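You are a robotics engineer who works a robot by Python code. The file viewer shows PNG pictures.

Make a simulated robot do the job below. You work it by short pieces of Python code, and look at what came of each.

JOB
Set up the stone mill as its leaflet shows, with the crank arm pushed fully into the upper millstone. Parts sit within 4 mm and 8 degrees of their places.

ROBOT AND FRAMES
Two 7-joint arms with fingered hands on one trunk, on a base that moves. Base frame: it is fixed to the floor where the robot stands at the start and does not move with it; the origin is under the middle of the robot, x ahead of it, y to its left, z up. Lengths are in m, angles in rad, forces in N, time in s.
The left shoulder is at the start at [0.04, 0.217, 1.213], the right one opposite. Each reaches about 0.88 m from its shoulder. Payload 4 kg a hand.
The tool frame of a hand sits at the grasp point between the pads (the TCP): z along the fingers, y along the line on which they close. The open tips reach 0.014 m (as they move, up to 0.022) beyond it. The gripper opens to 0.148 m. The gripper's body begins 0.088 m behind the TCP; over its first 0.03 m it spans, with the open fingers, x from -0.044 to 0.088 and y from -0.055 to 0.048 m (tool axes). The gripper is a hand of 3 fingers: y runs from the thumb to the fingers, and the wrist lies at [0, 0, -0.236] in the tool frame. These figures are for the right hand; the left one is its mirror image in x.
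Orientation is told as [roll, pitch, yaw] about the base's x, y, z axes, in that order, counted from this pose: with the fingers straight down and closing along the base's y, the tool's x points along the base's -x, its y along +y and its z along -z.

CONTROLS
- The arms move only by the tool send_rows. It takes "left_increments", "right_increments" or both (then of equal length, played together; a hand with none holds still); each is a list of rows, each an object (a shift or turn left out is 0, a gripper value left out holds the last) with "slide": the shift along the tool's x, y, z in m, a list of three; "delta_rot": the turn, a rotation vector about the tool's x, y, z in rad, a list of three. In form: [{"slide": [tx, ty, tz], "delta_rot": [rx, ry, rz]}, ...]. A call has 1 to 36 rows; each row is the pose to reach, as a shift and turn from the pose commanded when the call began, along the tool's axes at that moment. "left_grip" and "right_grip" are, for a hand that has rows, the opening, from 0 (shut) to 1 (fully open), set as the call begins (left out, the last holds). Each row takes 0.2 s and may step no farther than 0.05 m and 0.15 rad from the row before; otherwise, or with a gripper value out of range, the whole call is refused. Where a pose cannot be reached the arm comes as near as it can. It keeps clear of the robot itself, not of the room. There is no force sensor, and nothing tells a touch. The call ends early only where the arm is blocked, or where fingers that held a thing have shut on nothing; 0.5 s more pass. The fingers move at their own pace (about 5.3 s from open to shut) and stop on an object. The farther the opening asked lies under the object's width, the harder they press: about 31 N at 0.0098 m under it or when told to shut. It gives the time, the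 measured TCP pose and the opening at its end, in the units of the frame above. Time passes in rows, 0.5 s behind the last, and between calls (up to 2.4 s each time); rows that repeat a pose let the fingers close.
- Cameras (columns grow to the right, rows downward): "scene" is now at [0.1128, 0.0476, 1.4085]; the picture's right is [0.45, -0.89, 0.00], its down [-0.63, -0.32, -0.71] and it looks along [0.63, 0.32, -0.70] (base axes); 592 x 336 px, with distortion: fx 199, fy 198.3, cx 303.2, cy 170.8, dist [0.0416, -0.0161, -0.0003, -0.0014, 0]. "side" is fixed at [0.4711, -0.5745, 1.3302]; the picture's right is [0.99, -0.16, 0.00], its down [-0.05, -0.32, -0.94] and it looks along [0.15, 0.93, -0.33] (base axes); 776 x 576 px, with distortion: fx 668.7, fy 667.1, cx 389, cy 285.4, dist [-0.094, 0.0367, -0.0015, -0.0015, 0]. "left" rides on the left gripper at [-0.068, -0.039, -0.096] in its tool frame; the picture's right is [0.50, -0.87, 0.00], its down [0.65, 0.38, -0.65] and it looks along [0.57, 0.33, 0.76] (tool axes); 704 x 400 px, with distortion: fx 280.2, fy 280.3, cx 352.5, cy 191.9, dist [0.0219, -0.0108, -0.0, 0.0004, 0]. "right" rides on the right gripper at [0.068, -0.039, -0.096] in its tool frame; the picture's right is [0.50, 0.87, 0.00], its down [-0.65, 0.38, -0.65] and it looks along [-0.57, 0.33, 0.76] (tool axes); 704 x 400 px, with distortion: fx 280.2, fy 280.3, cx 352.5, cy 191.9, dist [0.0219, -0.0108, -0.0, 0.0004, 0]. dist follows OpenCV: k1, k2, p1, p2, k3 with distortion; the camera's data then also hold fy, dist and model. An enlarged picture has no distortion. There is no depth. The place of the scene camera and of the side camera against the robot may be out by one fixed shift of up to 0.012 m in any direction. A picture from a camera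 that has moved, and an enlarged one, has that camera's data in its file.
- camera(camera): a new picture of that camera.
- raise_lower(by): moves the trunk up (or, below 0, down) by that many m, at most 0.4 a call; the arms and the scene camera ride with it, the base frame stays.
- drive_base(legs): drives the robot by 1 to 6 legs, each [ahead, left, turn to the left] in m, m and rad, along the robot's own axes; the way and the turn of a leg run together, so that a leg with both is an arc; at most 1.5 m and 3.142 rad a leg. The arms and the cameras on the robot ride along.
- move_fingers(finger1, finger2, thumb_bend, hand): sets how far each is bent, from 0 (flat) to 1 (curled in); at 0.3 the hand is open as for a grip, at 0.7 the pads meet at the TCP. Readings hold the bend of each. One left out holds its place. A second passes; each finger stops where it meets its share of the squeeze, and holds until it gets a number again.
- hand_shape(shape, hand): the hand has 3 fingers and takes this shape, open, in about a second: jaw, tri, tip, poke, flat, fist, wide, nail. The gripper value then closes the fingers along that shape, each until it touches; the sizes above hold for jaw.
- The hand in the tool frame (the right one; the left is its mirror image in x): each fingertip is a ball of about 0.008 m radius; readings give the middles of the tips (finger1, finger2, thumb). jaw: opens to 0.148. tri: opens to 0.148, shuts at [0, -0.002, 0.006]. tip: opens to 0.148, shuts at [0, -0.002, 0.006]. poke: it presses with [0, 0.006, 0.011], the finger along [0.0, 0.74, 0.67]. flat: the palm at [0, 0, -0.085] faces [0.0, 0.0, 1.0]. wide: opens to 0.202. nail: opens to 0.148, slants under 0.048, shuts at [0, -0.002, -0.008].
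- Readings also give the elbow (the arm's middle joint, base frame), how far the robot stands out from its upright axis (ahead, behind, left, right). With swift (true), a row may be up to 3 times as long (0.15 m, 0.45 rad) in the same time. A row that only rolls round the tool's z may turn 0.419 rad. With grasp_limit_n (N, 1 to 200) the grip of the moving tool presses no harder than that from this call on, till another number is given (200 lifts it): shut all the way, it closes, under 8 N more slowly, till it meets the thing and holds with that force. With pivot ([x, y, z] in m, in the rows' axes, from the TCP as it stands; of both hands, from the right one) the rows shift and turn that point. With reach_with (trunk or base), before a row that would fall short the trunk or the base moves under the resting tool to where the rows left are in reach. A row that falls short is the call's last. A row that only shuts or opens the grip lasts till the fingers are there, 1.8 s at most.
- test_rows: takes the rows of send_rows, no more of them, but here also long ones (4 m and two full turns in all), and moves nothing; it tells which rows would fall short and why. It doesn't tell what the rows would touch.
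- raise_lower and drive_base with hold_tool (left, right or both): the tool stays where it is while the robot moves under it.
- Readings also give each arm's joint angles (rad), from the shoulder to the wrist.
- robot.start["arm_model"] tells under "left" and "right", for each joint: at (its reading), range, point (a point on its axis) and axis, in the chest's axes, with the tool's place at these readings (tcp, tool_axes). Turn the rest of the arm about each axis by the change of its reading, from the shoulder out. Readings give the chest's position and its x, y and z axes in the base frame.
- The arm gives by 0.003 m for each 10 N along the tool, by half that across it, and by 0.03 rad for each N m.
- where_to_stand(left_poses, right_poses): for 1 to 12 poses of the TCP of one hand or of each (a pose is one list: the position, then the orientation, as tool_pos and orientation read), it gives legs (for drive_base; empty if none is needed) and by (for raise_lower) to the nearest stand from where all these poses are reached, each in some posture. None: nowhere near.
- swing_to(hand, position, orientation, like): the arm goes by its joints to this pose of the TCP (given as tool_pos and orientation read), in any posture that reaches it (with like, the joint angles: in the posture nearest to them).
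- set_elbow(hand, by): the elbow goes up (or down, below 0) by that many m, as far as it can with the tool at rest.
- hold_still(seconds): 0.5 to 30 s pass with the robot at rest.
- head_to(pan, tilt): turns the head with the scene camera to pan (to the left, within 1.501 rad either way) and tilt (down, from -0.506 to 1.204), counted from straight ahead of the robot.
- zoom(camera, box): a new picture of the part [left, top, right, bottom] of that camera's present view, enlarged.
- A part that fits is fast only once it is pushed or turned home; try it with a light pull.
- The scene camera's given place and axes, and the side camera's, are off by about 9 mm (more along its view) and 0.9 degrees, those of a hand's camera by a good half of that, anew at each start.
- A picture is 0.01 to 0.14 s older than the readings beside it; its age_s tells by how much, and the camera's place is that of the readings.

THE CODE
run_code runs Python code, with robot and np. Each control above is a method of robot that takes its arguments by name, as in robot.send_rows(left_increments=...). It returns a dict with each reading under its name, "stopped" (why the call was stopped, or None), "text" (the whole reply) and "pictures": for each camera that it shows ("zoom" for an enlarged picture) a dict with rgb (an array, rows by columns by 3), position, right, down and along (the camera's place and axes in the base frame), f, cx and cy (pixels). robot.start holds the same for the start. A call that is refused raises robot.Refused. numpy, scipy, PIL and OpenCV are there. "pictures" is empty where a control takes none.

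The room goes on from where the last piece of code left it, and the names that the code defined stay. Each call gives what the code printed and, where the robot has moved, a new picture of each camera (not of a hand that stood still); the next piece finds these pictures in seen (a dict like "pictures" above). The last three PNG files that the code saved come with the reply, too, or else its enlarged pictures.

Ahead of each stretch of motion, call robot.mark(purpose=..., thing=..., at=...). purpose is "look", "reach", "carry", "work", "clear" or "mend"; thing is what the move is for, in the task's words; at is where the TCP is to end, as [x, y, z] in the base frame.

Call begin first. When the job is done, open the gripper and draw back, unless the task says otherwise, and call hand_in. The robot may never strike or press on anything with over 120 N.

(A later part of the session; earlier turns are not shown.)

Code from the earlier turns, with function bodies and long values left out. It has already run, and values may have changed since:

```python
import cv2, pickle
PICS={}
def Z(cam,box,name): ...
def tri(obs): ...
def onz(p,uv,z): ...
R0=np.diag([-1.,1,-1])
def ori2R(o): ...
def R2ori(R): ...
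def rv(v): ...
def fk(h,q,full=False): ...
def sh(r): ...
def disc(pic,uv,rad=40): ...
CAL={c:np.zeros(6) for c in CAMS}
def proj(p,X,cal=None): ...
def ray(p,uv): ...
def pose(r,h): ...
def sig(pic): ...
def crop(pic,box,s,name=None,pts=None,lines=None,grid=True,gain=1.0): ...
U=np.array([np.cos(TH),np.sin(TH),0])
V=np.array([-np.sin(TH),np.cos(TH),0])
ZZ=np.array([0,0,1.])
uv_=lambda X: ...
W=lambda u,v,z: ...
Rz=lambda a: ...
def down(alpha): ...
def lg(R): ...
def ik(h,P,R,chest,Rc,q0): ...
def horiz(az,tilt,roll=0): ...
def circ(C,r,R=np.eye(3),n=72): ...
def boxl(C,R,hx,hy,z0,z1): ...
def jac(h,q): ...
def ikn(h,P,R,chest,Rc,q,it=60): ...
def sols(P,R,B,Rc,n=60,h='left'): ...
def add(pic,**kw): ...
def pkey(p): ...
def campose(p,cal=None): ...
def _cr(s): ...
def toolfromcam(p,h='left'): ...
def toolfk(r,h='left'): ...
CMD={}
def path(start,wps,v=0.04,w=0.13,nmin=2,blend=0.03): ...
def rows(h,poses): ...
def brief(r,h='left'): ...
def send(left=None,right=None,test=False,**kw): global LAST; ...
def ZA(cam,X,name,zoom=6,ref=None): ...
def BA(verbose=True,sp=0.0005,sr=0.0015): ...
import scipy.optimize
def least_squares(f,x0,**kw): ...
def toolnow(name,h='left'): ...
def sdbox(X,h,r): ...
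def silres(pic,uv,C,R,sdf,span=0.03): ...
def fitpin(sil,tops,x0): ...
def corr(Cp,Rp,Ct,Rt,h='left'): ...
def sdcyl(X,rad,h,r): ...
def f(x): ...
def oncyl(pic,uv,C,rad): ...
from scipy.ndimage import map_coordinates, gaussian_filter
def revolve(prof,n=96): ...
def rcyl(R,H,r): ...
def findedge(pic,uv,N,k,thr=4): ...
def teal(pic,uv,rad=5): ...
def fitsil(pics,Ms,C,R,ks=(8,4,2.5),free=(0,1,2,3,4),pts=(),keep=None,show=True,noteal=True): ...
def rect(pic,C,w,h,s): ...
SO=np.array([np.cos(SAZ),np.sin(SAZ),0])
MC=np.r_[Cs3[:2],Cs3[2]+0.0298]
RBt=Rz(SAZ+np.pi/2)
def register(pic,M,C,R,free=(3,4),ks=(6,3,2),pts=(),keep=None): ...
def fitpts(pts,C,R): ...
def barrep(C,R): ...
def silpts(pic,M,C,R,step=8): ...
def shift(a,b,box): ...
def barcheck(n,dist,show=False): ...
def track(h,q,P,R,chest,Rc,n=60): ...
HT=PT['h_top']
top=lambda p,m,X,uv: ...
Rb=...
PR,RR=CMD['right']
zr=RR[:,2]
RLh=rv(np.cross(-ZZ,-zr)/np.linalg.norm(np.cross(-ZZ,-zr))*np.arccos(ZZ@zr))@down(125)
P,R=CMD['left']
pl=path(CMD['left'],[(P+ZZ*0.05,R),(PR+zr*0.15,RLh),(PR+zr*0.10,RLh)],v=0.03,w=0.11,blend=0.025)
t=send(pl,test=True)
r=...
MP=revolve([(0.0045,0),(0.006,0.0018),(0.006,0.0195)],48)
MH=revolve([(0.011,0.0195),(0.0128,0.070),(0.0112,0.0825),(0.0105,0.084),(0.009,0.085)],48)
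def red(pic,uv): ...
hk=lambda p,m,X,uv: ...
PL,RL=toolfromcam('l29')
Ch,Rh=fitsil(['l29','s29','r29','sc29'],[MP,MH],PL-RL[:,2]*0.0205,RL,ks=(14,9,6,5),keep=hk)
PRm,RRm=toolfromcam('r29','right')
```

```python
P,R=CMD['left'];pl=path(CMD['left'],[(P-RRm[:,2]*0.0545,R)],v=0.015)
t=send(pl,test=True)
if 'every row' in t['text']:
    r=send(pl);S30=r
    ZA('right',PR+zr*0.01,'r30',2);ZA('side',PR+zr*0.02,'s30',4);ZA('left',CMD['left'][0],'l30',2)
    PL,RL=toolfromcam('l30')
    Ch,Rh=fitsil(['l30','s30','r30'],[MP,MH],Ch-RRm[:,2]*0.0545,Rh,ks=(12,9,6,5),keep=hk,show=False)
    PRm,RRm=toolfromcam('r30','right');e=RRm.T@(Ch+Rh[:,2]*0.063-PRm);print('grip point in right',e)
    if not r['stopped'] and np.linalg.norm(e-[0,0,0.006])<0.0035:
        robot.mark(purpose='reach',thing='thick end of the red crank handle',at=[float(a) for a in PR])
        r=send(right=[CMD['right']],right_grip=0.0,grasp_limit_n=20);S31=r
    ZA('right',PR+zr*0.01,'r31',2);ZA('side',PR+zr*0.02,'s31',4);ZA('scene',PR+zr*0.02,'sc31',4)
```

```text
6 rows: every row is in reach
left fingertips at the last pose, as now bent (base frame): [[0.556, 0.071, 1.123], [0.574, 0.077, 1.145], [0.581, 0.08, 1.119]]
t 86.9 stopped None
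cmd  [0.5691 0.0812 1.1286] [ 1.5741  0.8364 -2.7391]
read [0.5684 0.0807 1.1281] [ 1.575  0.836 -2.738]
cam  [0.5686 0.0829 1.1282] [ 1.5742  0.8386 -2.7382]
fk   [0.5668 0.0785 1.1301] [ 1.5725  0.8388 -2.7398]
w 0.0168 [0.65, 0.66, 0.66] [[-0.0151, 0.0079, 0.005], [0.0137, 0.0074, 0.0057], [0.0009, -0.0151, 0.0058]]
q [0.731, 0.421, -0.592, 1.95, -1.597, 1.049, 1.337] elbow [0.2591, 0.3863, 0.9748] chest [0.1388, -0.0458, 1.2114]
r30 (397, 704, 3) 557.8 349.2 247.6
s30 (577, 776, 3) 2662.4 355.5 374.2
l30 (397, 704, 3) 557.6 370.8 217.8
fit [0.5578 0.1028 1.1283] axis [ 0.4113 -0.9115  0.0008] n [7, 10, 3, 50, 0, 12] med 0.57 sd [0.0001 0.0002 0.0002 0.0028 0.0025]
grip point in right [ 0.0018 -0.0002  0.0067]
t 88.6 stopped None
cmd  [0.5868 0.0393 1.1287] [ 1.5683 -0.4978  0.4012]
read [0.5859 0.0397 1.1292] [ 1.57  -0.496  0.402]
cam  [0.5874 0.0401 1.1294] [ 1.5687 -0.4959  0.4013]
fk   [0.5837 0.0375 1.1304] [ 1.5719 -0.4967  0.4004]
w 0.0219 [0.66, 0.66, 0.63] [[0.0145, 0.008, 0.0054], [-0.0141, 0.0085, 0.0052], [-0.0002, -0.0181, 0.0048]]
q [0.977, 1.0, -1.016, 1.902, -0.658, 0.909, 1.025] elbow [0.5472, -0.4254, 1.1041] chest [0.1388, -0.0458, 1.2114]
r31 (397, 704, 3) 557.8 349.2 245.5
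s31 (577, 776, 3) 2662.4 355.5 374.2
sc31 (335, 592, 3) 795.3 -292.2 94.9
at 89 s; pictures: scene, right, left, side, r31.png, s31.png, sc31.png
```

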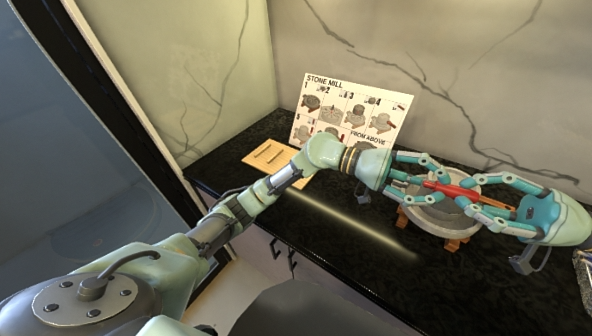

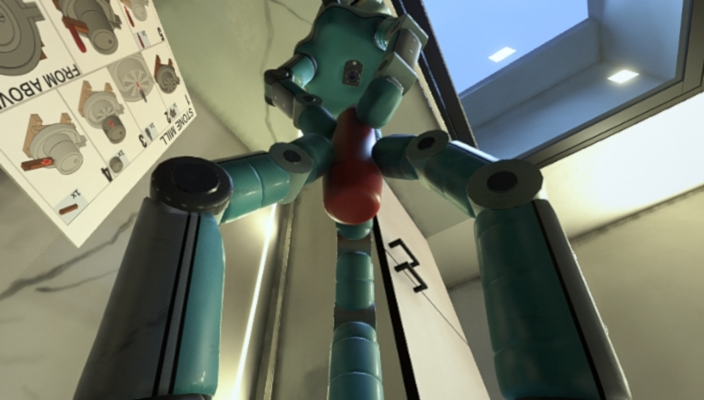

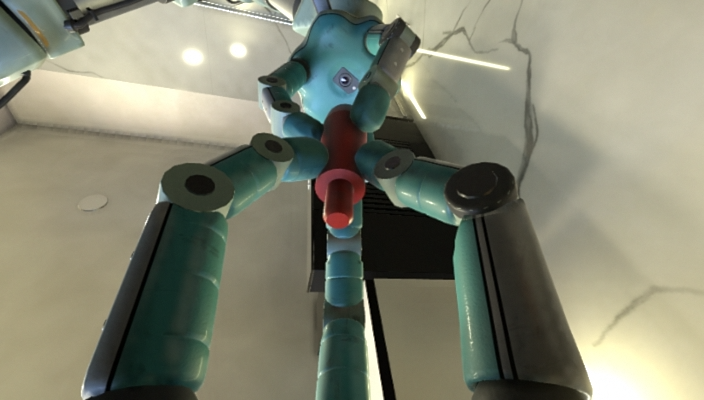

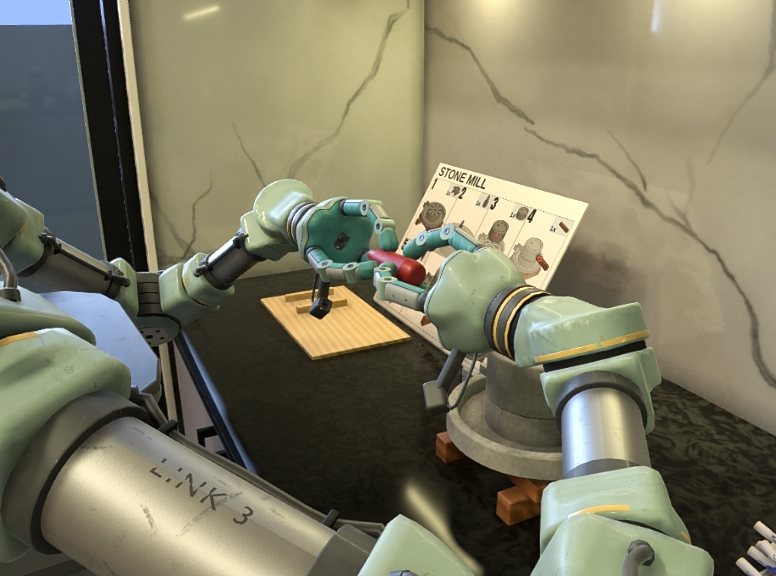

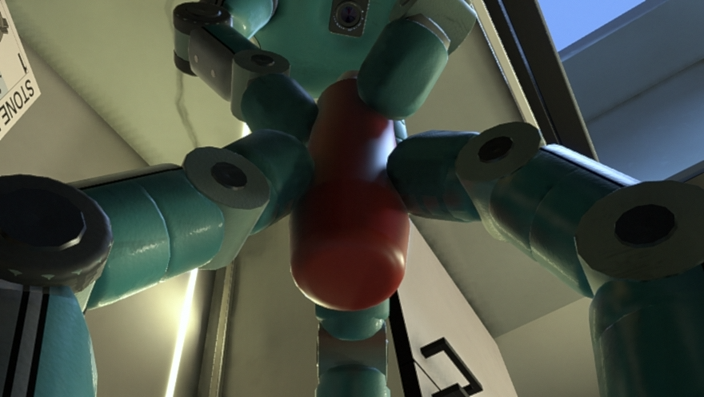

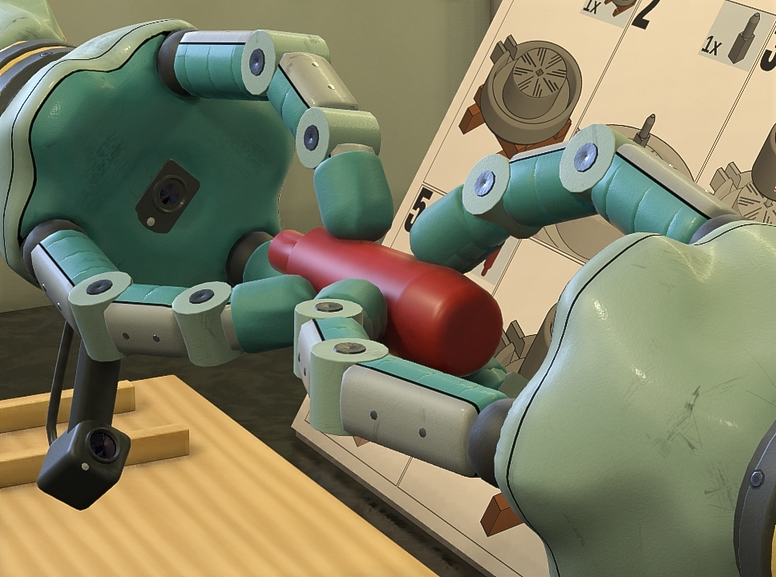

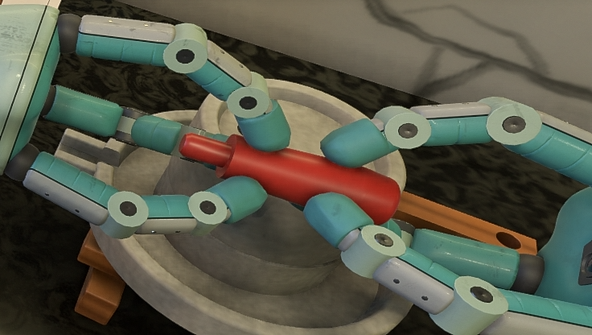

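```python
P,R=CMD['left']
robot.mark(purpose='clear',thing='red crank handle (left hand lets go)',at=[float(a) for a in P+RRm[:,2]*0.11])
r=send([CMD['left']]+path(CMD['left'],[(P+RRm[:,2]*0.11,R)],v=0.03),left_grip=0.32)
ZA('right',PR+zr*0.01,'r32',2);print('slip',shift('r31_full','r32_full',(322,185,385,230)))
Dn=rv(np.cross(ZZ,Rb[:,2])*0.8)   # hole axis leans with the arm's droop
RI=Dn@Rz(1.4)@R0;CH=np.array([0.7824,-0.0447,0.9988]);HA=Dn@ZZ
pr=path(CMD['right'],[(CH+HA*0.12,RI),(CH+HA*0.081,RI)],v=0.025,w=0.11,blend=0.02)
t=send(right=pr,test=True)
if 'every row' in t['text'] and not r['stopped'] and r['right_width']>0.017:
    robot.mark(purpose='carry',thing='red crank handle into the hole of the crank arm',at=[float(a) for a in CH+HA*0.05])
    r=send(right=pr);S33=r
    ZA('right',CH+ZZ*0.02,'r33',3);ZA('side',CH+ZZ*0.03,'s33',4);ZA('scene',CH+ZZ*0.02,'sc33',6)
```

```text
t 92.0 stopped None
cmd  [0.5262 0.1825 1.1284] [ 1.5741  0.8364 -2.7391]
read [0.5259 0.1829 1.1283] [ 1.576  0.837 -2.737]
cam  [0.5266 0.1831 1.1284] [ 1.5776  0.8361 -2.7361]
fk   [0.5244 0.1807 1.1303] [ 1.5714  0.8383 -2.7414]
w 0.0477 [0.57, 0.57, 0.57] [[-0.0283, 0.0158, 0.0057], [0.0278, 0.0168, 0.0058], [0.0001, -0.0311, 0.0053]]
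q [0.654, 0.632, -0.424, 1.92, -1.358, 1.215, 1.103] elbow [0.191, 0.437, 0.9875] chest [0.1384, -0.0453, 1.2114]
r32 (397, 704, 3) 557.8 349.2 245.5
slip [0.3  0.71]
18 rows: every row is in reach
right fingertips at the last pose, as now bent (base frame): [[0.772, -0.058, 1.075], [0.777, -0.03, 1.076], [0.8, -0.048, 1.075]]
t 96.2 stopped None
cmd  [ 0.7836 -0.0458  1.0798] [ 0.0167 -0.0103  1.3999]
read [ 0.7815 -0.0444  1.0795] [ 0.02  -0.01   1.401]
cam  [ 0.7832 -0.0444  1.0791] [ 0.0187 -0.0108  1.4022]
fk   [ 0.7801 -0.0463  1.0817] [ 0.0191 -0.0144  1.4001]
w 0.0221 [0.66, 0.66, 0.63] [[0.0145, 0.008, 0.0054], [-0.0141, 0.0085, 0.0052], [-0.0002, -0.0181, 0.0048]]
q [1.887, 0.574, -1.829, 1.206, -1.899, 1.929, 0.552] elbow [0.6083, -0.2687, 1.3073] chest [0.1385, -0.0447, 1.2115]
r33 (397, 704, 3) 840.3 350.6 423.3
s33 (577, 776, 3) 2549.7 -521.3 -95.3
sc33 (335, 592, 3) 1207.2 -960.3 -13.6
at 96 s; pictures: scene, right, left, side, r33.png, s33.png, sc33.png
```

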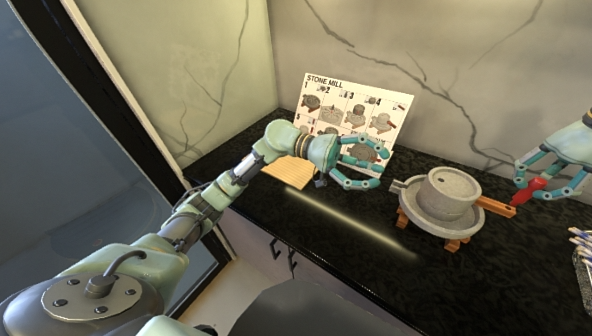

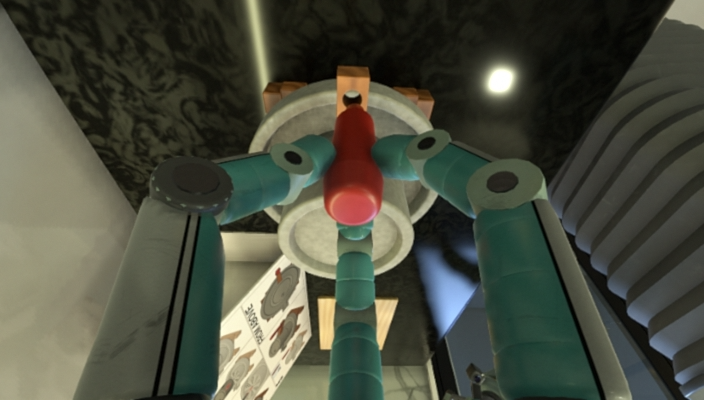

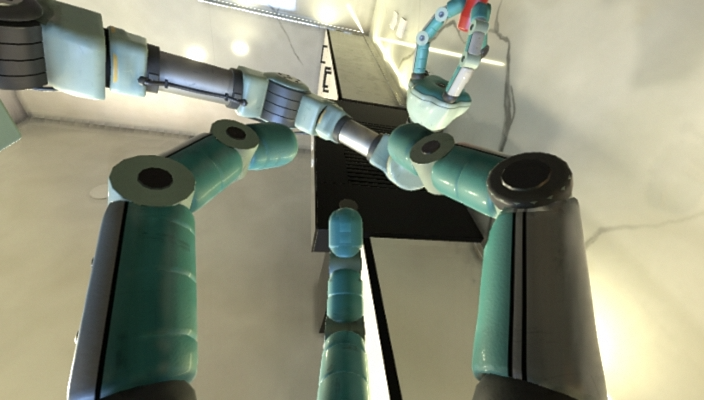

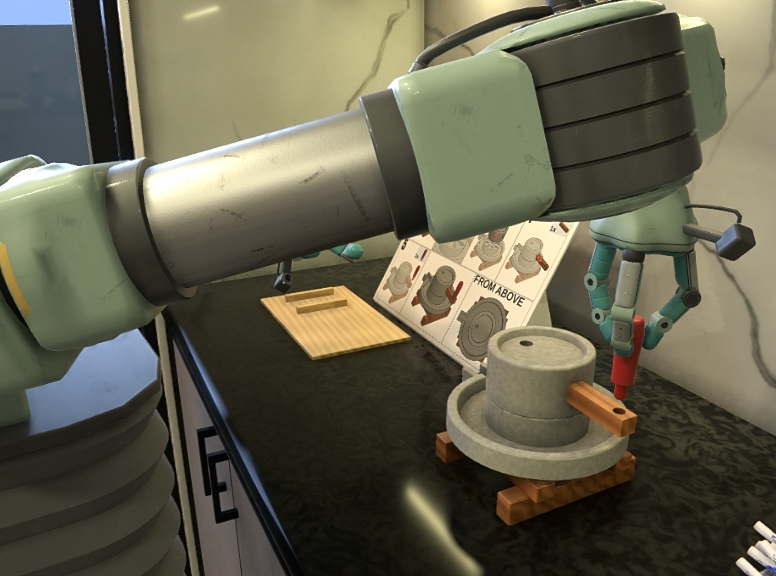

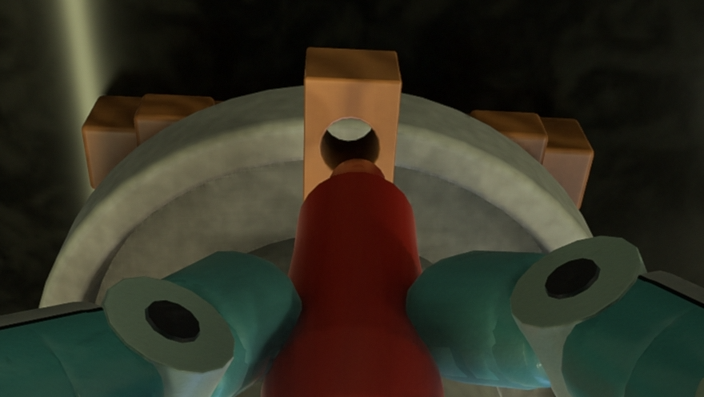

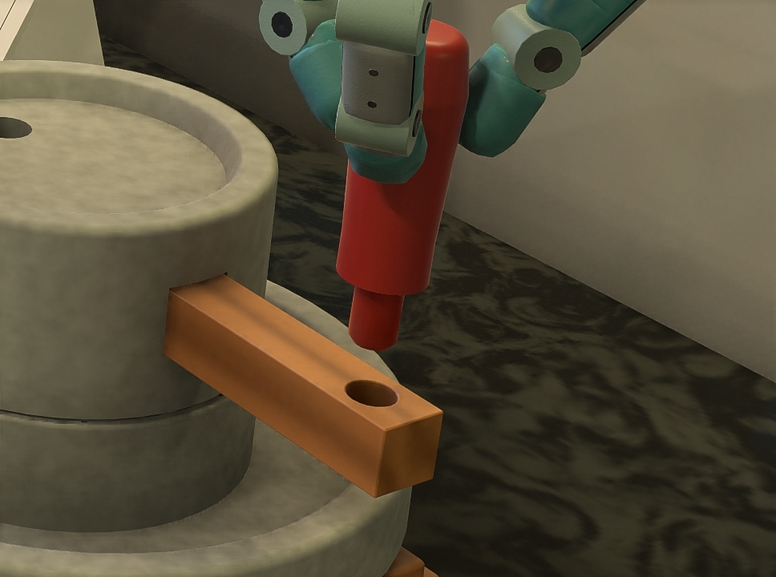

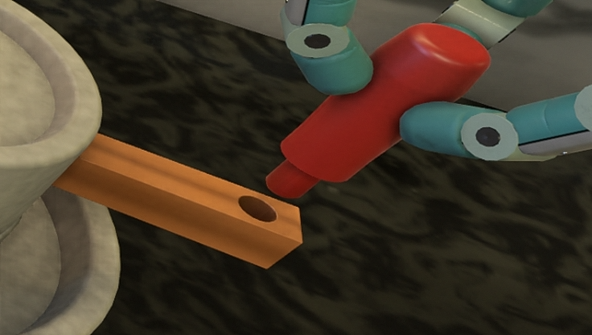

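```python
def regpts(pic,pts,free=(3,4)):
    key=pkey(pic);free=list(free)
    def f(y):
        c=np.zeros(6);c[free]=y;cal=dict(CAL);cal[key]=c
        return np.concatenate([proj(pic,np.array(X),cal)-uv for X,uv in pts])
    o=scipy.optimize.least_squares(f,np.zeros(len(free)),x_scale=0.001);c=np.zeros(6);c[free]=o.x;CAL[key]=c;print('reg',pic,c,np.round(o.fun,1))
print(tri([('s33',(371.5,393)),('r33',(350,145.5)),('l25',(382.5,243))]))
CH=onz('s33',(371.5,393),0.9988);print(CH)
Cb=CH-Rb@np.array([0,.0142,.01]);bp=lambda *x:Cb+Rb@np.array(x)
print([proj('s33',bp(*x)) for x in [(.01,0,.01),(-.01,0,.01),(-.01,0,-.01)]])
regpts('r33',[(CH,(350,145.5))]*3+[(bp(.01,0,-.01),(306,46)),(bp(-.01,0,-.01),(397,51))],free=(0,1))
regpts('sc33',[(CH,(257.5,208))]*3+[(bp(.01,0,.01),(300,208)),(bp(-.01,0,.01),(303,242)),(bp(-.01,0,-.01),(268,269))],free=(0,1))
hk=lambda p,m,X,uv:red(p,uv)&((X[:,2]<(0.003 if p[0]=='r' else 0.012)) if m==0 else (X[:,2]<0.08))
PRm,RRm=toolfromcam('r33','right')
Ch,Rh=fitsil(['s33','r33','sc33'],[MP,MH],PRm+RRm[:,2]*0.069,RRm@np.diag([1.,-1,-1]),ks=(14,9,6,4),keep=hk,noteal=False)
print('tip-hole',RBt.T@(Ch-CH),'axis',RBt.T@Rh[:,2],'hole axis',RBt.T@HA)
```

```text
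(array([ 0.7826, -0.0454,  0.998 ]), [0.8, 1.3, 0.9])
[ 0.7824 -0.0452  0.9988]
[array([443.2871, 410.9879]), array([384.1927, 429.2897]), array([373.0404, 498.7815])]
reg r33 [0.0008 0.0017 0.     0.     0.     0.    ] [-0.6  0.5 -0.6  0.5 -0.6  0.5  1.5 -0.6  0.5 -1. ]
reg sc33 [ 0.0019 -0.0025  0.      0.      0.      0.    ] [ 0.6  0.2  0.6  0.2  0.6  0.2 -0.9 -1.   0.2  0.  -1.2  0.2]
fit [ 0.7807 -0.0444  1.0129] axis [ 0.0307 -0.0052  0.9995] n [17, 56, 11, 42, 13, 40] med 0.72 sd [0.0001 0.0001 0.0001 0.0023 0.0022]
tip-hole [-0.0014  0.0013  0.0141] axis [ 0.0277 -0.0143  0.9995] hole axis [ 0.0101 -0.0169  0.9998]
at 96 s; pictures: fit_s33.png, fit_r33.png, fit_sc33.png
```

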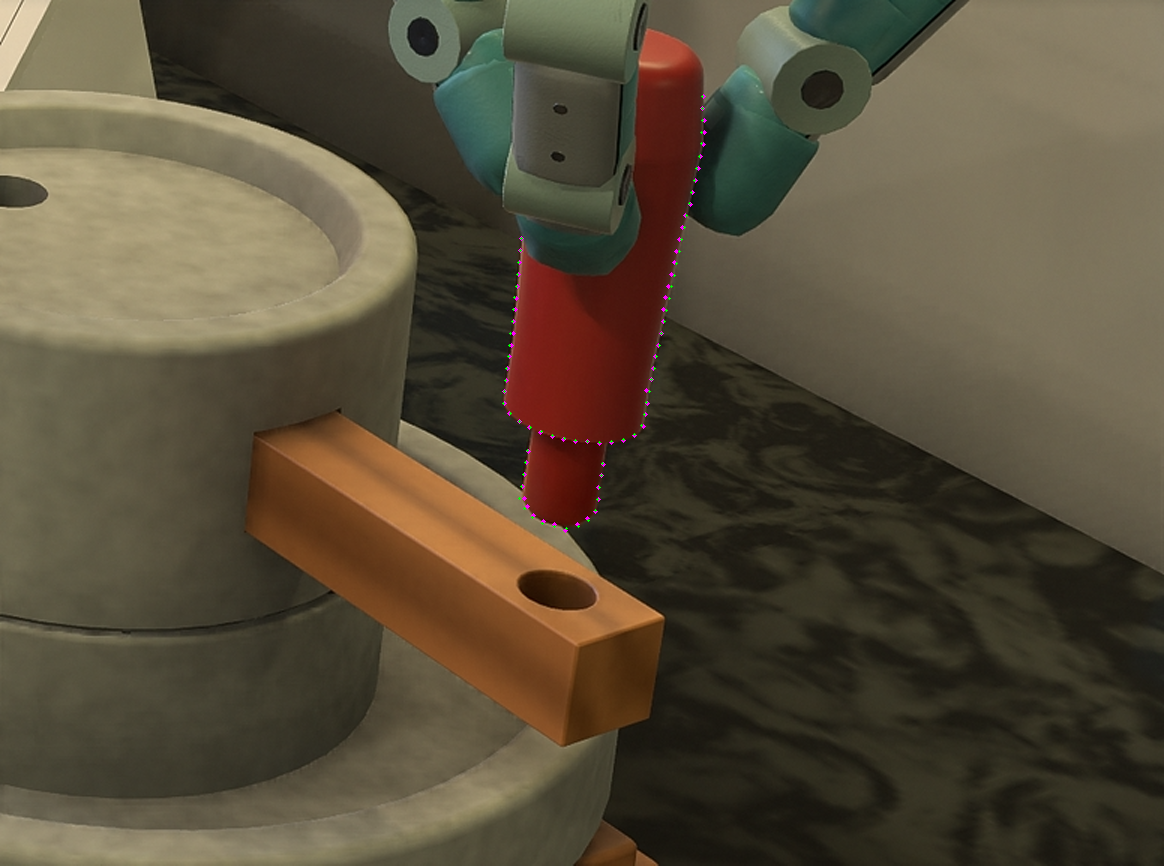

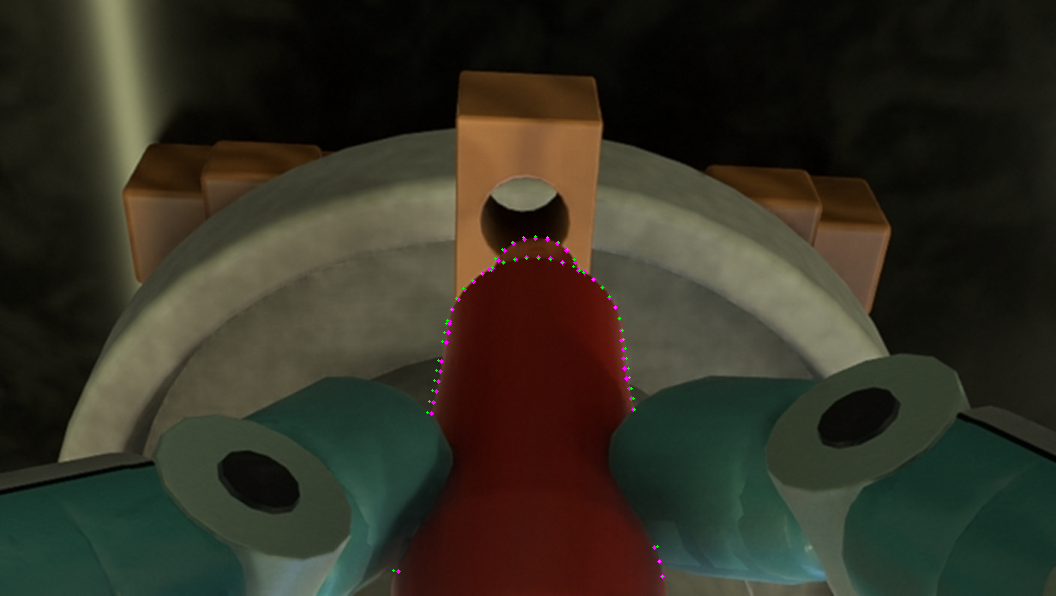

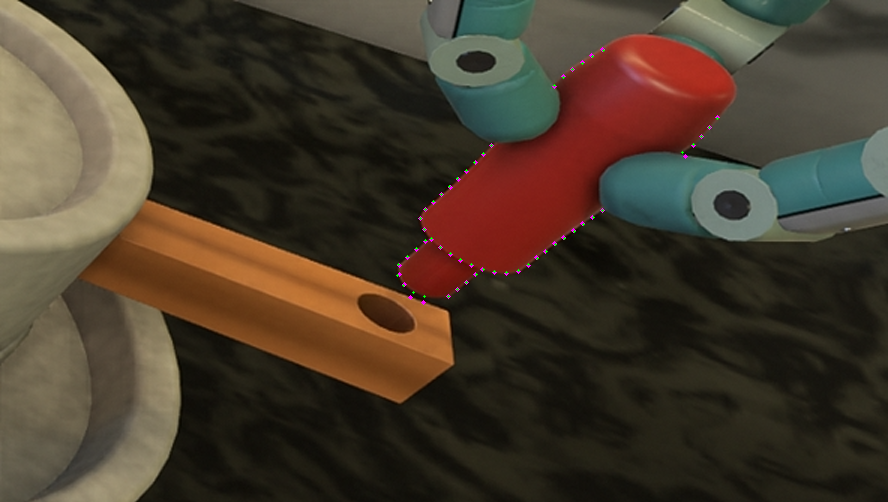

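```python
HA=RBt@np.array([0.003,-0.02,1]);HA/=np.linalg.norm(HA)
al=lambda R:rv(np.cross(R[:,2],HA))@R
T=corr(Ch,Rh,CH+HA*0.002,al(Rh),'right')
r=send(right=path(CMD['right'],[T],v=0.005));S34=r
ZA('right',CH+ZZ*0.008,'r34',3);ZA('side',CH+ZZ*0.03,'s34',4);ZA('scene',CH+ZZ*0.02,'sc34',6)
def same(a,b,uv):
    A,Bp=PICS[a],PICS[b];return ((uv[0]-A['cx'])/A['f']*Bp['f']+Bp['cx'],(uv[1]-A['cy'])/A['f']*Bp['f']+Bp['cy'])
hh=disc('sc34',same('sc33','sc34',(257.5,208)),30);print(hh,disc('sc33',(257.5,208),30))
CAL[pkey('r34')]=CAL[pkey('r33')].copy();regpts('sc34',[(CH,hh[:2])],free=(0,1))
Ch,Rh=fitsil(['s34','sc34'],[MP,MH],CH+HA*0.002,al(Rh),ks=(9,6,4),keep=hk,noteal=False,show=False)
print('tip-hole',RBt.T@(Ch-CH),'axis',RBt.T@Rh[:,2])
```

```text
t 97.6 stopped None
cmd  [ 0.7838 -0.0475  1.0677] [-0.0025 -0.0268  1.3998]
read [ 0.7823 -0.046   1.0683] [ 0.002 -0.026  1.403]
cam  [ 0.7823 -0.0471  1.0679] [ 0.0015 -0.0266  1.4016]
fk   [ 0.7812 -0.0476  1.0708] [-0.001  -0.0313  1.403 ]
w 0.0221 [0.66, 0.66, 0.63] [[0.0145, 0.008, 0.0054], [-0.0141, 0.0085, 0.0052], [-0.0002, -0.0181, 0.0048]]
q [1.866, 0.6, -1.813, 1.253, -1.911, 1.881, 0.597] elbow [0.6114, -0.2797, 1.2981] chest [0.1386, -0.0447, 1.2115]
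r34 (397, 704, 3) 840.3 353.6 417.3
s34 (577, 776, 3) 2548.7 -525.0 -95.1
sc34 (335, 592, 3) 1207.2 -960.3 -19.3
(np.float64(255.9), np.float64(204.2), 443) (np.float64(256.5), np.float64(208.7), 568)
reg sc34 [ 0.0029 -0.0031  0.      0.      0.      0.    ] [-0.  0.]
fit [ 0.7824 -0.0457  1.0024] axis [ 0.0106 -0.0125  0.9999] n [18, 54, 12, 39] med 0.75 sd [0.0001 0.0001 0.0001 0.003  0.0048]
tip-hole [-0.0002 -0.0005  0.0036] axis [ 0.0062 -0.0152  0.9999]
at 98 s; pictures: scene, right, side, r34.png, s34.png, sc34.png
```

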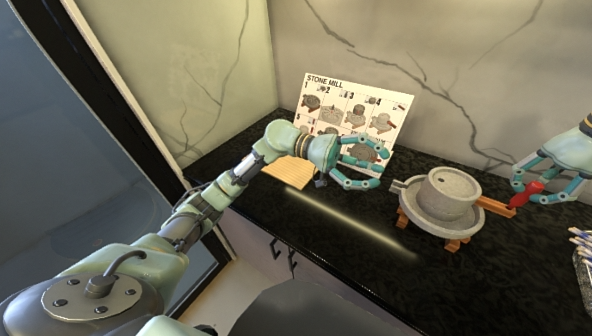

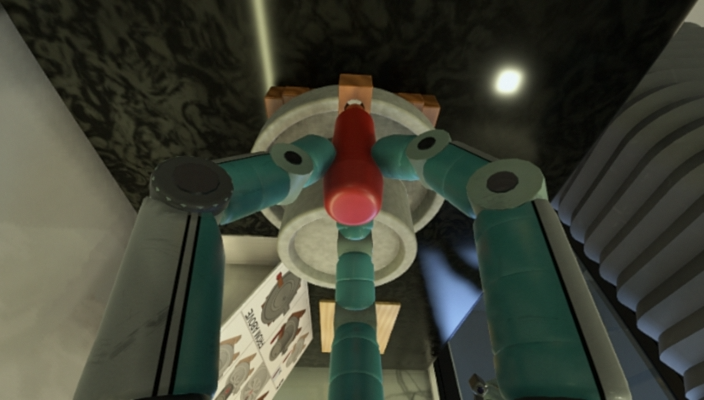

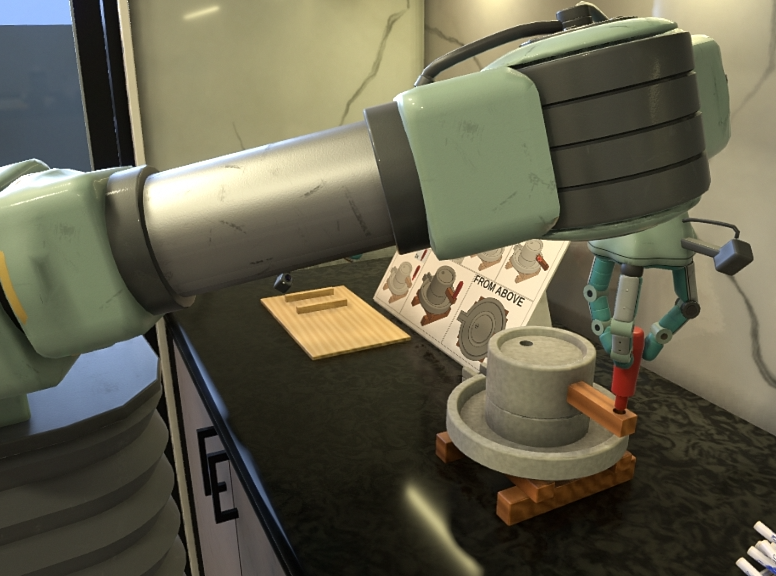

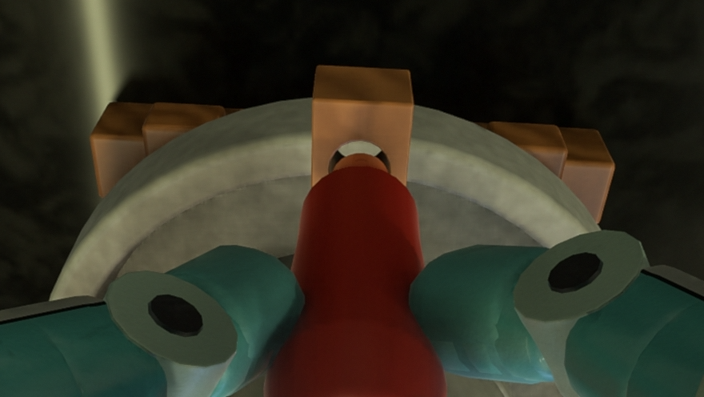

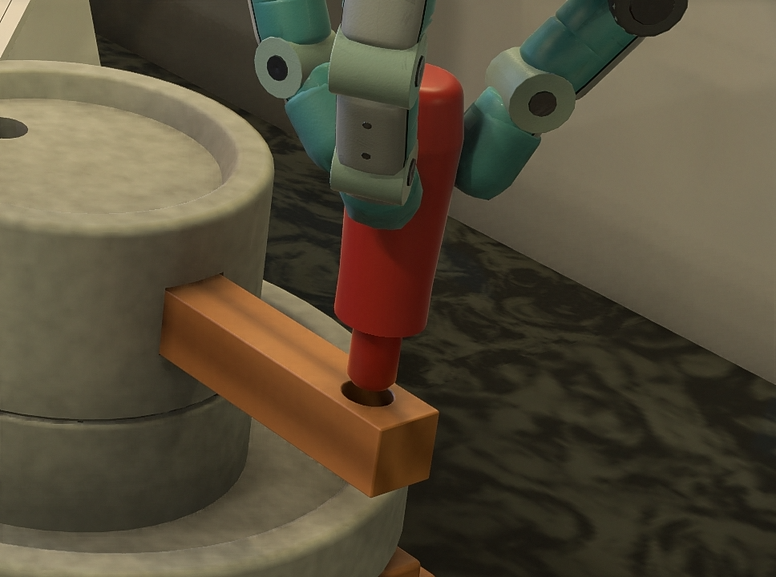

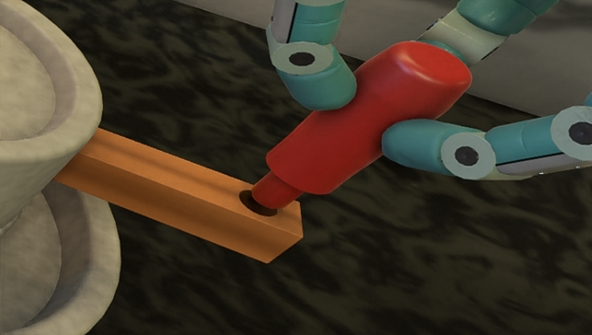

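```python
P,R=CMD['right'];A=(P-SO*0.0011-HA*0.001,R)
r=send(right=[A]+path(A,[(A[0]-HA*0.021,R)],v=0.0035));S35=r
ZA('right',CH+ZZ*0.008,'r35',3);ZA('scene',CH+ZZ*0.02,'sc35',6);Z('side',[420,320,700,530],'sm35');Z('side',[545,345,700,460],'s35')
print('foot',shift('sm25','sm35',(205,450,300,570)),'feed',shift('sm25','sm35',(250,40,330,85)),'end',shift('s25','s35',(360,380,470,470)))
```

```text
t 99.7 stopped None
cmd  [ 0.7833 -0.046   1.0457] [-0.0025 -0.0268  1.3998]
read [ 0.7821 -0.0449  1.0471] [ 0.004 -0.026  1.403]
cam  [ 0.7828 -0.0457  1.0461] [ 0.002  -0.0273  1.4033]
fk   [ 0.7803 -0.0464  1.0485] [ 0.0006 -0.0302  1.4027]
w 0.0226 [0.65, 0.66, 0.63] [[0.015, 0.0088, 0.0042], [-0.0141, 0.0085, 0.0052], [-0.0002, -0.0181, 0.0048]]
q [1.824, 0.607, -1.805, 1.274, -1.92, 1.841, 0.632] elbow [0.6124, -0.2795, 1.2856] chest [0.1386, -0.0448, 1.2115]
r35 (397, 704, 3) 839.3 347.6 366.4
sc35 (335, 592, 3) 1207.2 -960.3 -19.3
sm35 (577, 776, 3) 1760.8 -76.7 -91.4
s35 (577, 776, 3) 3186.2 -748.9 -284.4
foot [ 0.11 -0.09] feed [ 0.04 -0.05] end [ 0.14 -0.16]
at 100 s; pictures: scene, right, side, sc35.png, sm35.png, s35.png
```

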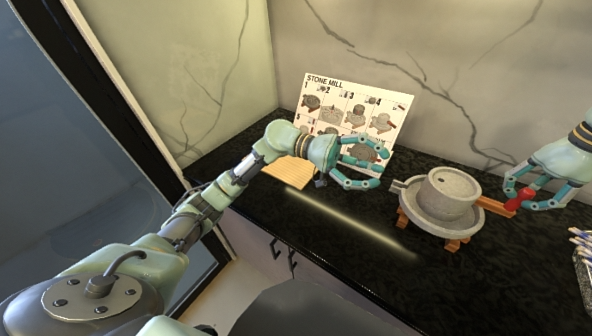

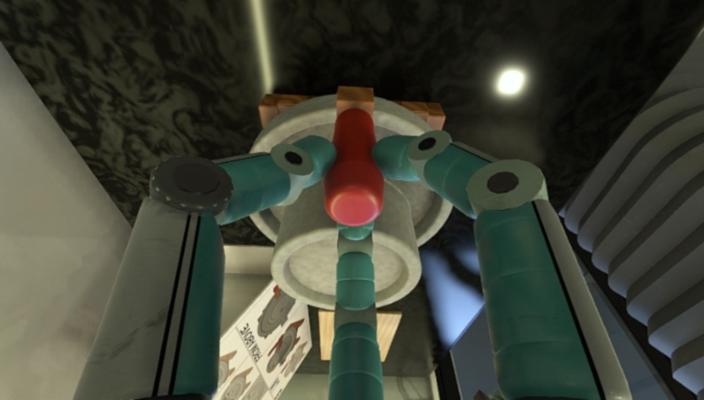

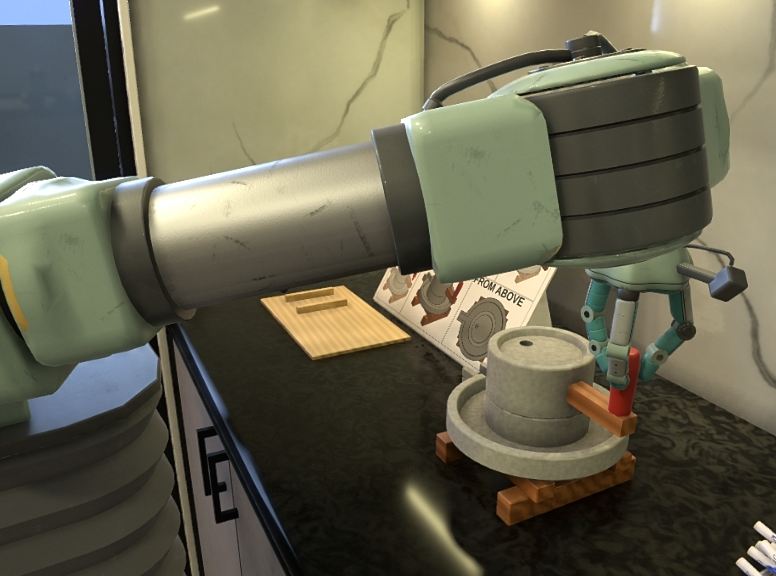

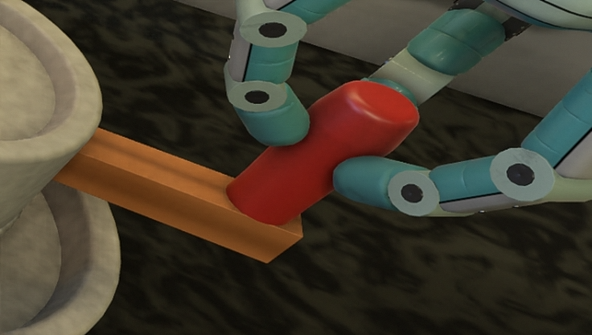

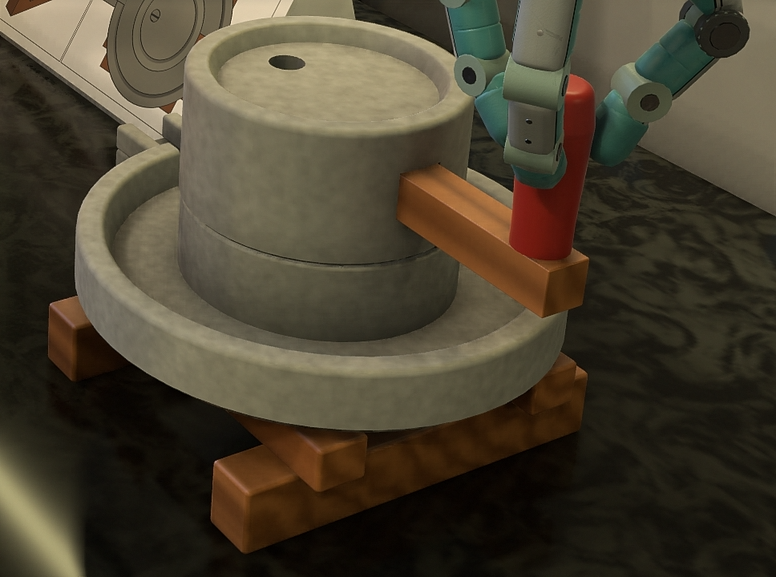

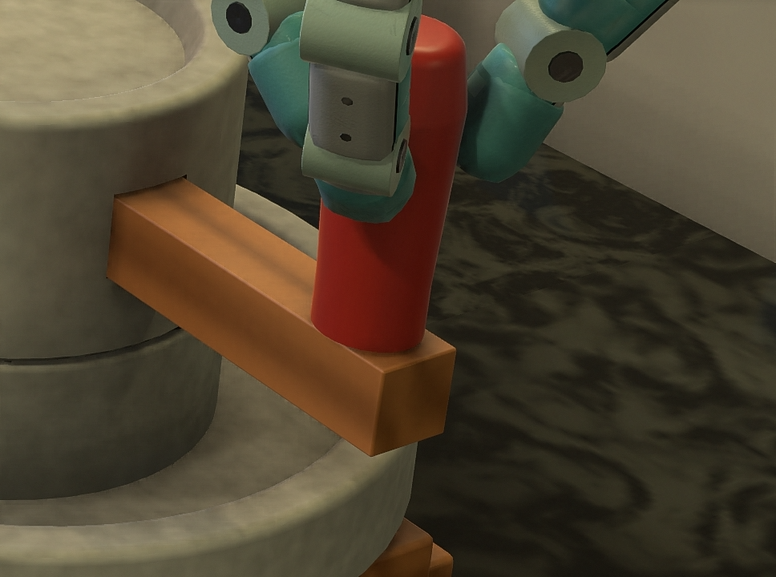

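```python
hb=lambda p,m,X,uv:red(p,uv)&(X[:,2]<0.08)
CAL[pkey('sc35')]=CAL[pkey('sc34')].copy()
C1,R1=fitsil(['s35'],[MH],CH-HA*0.0195,al(Rh),ks=(9,6,4),free=(2,),keep=hb,noteal=False,show=False);gap=(C1-CH)@HA+0.0195;print('gap',gap)
P,R=CMD['right'];dz=float(np.clip(gap,0,0.002))+0.0008
robot.mark(purpose='work',thing='press the handle home in the crank arm',at=[float(a) for a in P-HA*dz])
r=send(right=[(P-HA*dz*0.5-SO*0.0006,R),(P-HA*dz-SO*0.0012,R)]);S36=r
Z('side',[420,320,700,530],'sm36');Z('side',[545,345,700,460],'s36')
print('foot',shift('sm25','sm36',(205,450,300,570)),'feed',shift('sm25','sm36',(250,40,330,85)),'end',shift('s25','s36',(360,380,470,470)))
C1,R1=fitsil(['s36'],[MH],CH-HA*0.0195,al(Rh),ks=(9,6,4),free=(2,),keep=hb,noteal=False,show=False);print('gap',(C1-CH)@HA+0.0195)
```

```text
fit [ 0.7822 -0.0448  0.979 ] axis [ 0.009  -0.0181  0.9998] n [67] med 1.74 sd [0.0002]
gap -0.0002592838322330801
t 100.1 stopped None
cmd  [ 0.7829 -0.0449  1.0449] [-0.0025 -0.0268  1.3998]
read [ 0.7821 -0.0446  1.0469] [ 0.002 -0.029  1.402]
cam  [ 0.7827 -0.0454  1.0458] [ 0.0013 -0.0278  1.4035]
fk   [ 0.7801 -0.0466  1.0475] [ 0.0015 -0.0297  1.4012]
w 0.0225 [0.65, 0.66, 0.63] [[0.015, 0.0088, 0.0042], [-0.0132, 0.0094, 0.0054], [-0.0002, -0.0181, 0.0048]]
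q [1.822, 0.607, -1.805, 1.274, -1.92, 1.84, 0.634] elbow [0.6097, -0.2789, 1.285] chest [0.1385, -0.0449, 1.2115]
sm36 (577, 776, 3) 1760.8 -76.7 -91.4
s36 (577, 776, 3) 3186.2 -748.9 -284.4
foot [ 0.1  -0.08] feed [ 0.05 -0.04] end [0.08 0.43]
fit [ 0.7822 -0.0448  0.9796] axis [ 0.009  -0.0181  0.9998] n [39] med 1.25 sd [0.0001]
gap 0.0002483471082245191
at 100 s; pictures: scene, side, sm36.png, s36.png
```

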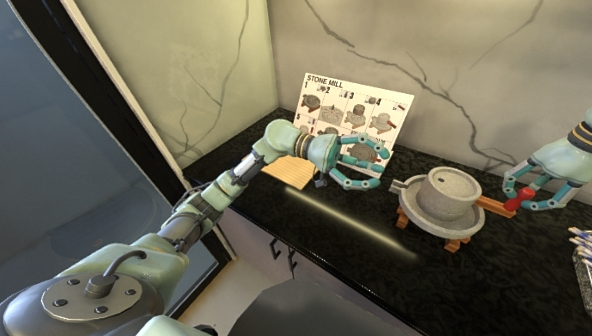

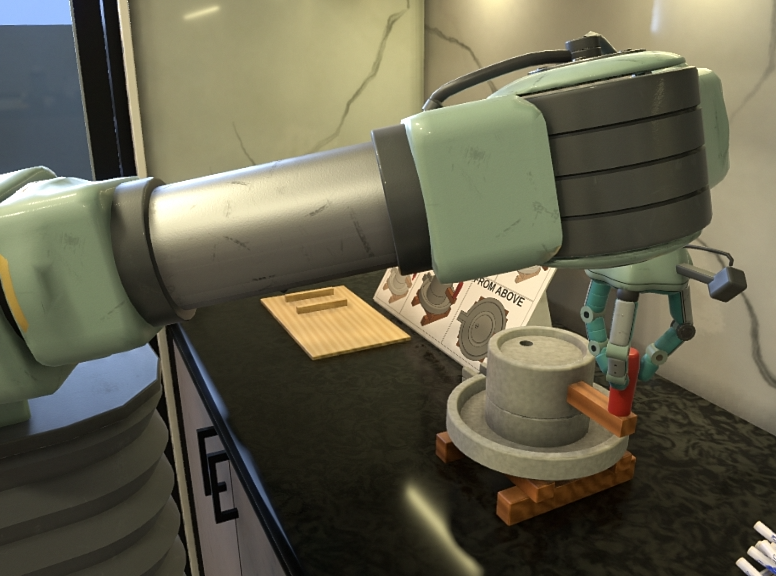

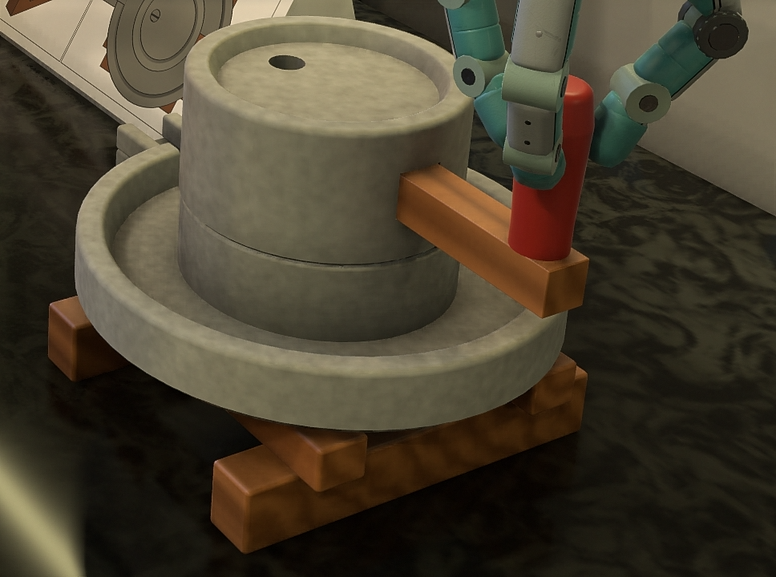

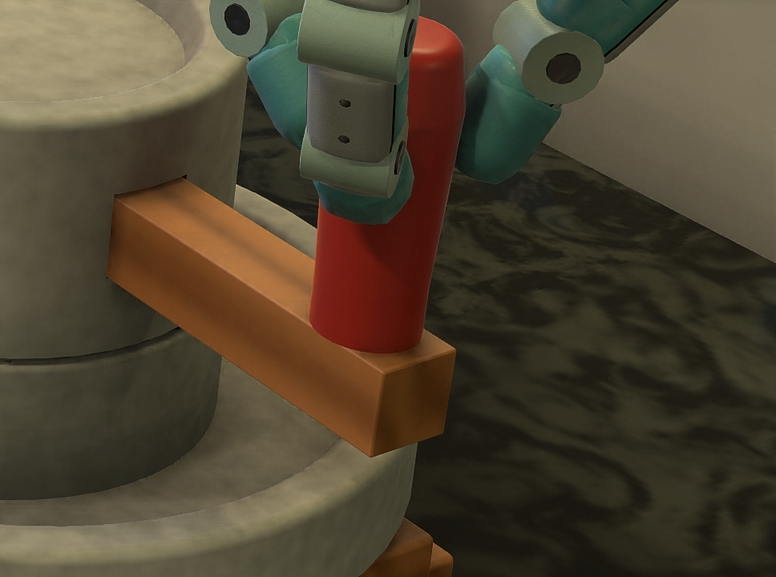

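```python
P,R=CMD['right'];E_=P+ZZ*0.085-U*0.15-V*0.02
pr=[CMD['right']]+path(CMD['right'],[(P+HA*0.075,R),(E_,R)],v=0.025,blend=0.015)
t=send(right=pr,test=True)
if 'every row' in t['text']:
    robot.mark(purpose='clear',thing='stone mill, assembled',at=[float(a) for a in E_])
    r=send(right=pr,right_grip=0.42);S37=r
    Z('side',[545,345,700,460],'s37');ZA('right',MC+SO*0.06,'r37',2.5);ZA('scene',MC+SO*0.04,'sc37',3);Z('side',[420,320,700,530],'sm37')
    print('foot',shift('sm25','sm37',(205,450,300,570)),'feed',shift('sm25','sm37',(250,40,330,85)),'end',shift('s25','s37',(360,380,470,470)))
```

```text
12 rows: every row is in reach
right fingertips at the last pose, as now bent (base frame): [[0.633, -0.121, 1.125], [0.638, -0.092, 1.126], [0.662, -0.11, 1.126]]
t 104.0 stopped None
cmd  [ 0.6456 -0.1083  1.1299] [-0.0025 -0.0268  1.3998]
read [ 0.6437 -0.106   1.1299] [-0.002 -0.03   1.402]
cam  [ 0.6442 -0.108   1.1307] [-0.0033 -0.0293  1.402 ]
fk   [ 0.6414 -0.1102  1.1321] [-0.0051 -0.0317  1.4021]
w 0.0616 [0.53, 0.53, 0.53] [[0.0336, 0.02, 0.006], [-0.0326, 0.0193, 0.0068], [0.0001, -0.039, 0.0065]]
q [2.061, 0.883, -1.733, 1.906, -1.888, 2.021, 0.918] elbow [0.5676, -0.3808, 1.329] chest [0.138, -0.046, 1.212]
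s37 (577, 776, 3) 3186.2 -748.9 -284.4
r37 (397, 704, 3) 697.4 736.9 314.4
sc37 (335, 592, 3) 596.7 -183.7 98.1
sm37 (577, 776, 3) 1760.8 -76.7 -91.4
foot [ 0.05 -0.  ] feed [ 0.2  -0.03] end [ 0.23 -0.09]
at 104 s; pictures: scene, right, side, r37.png, sc37.png, sm37.png
```

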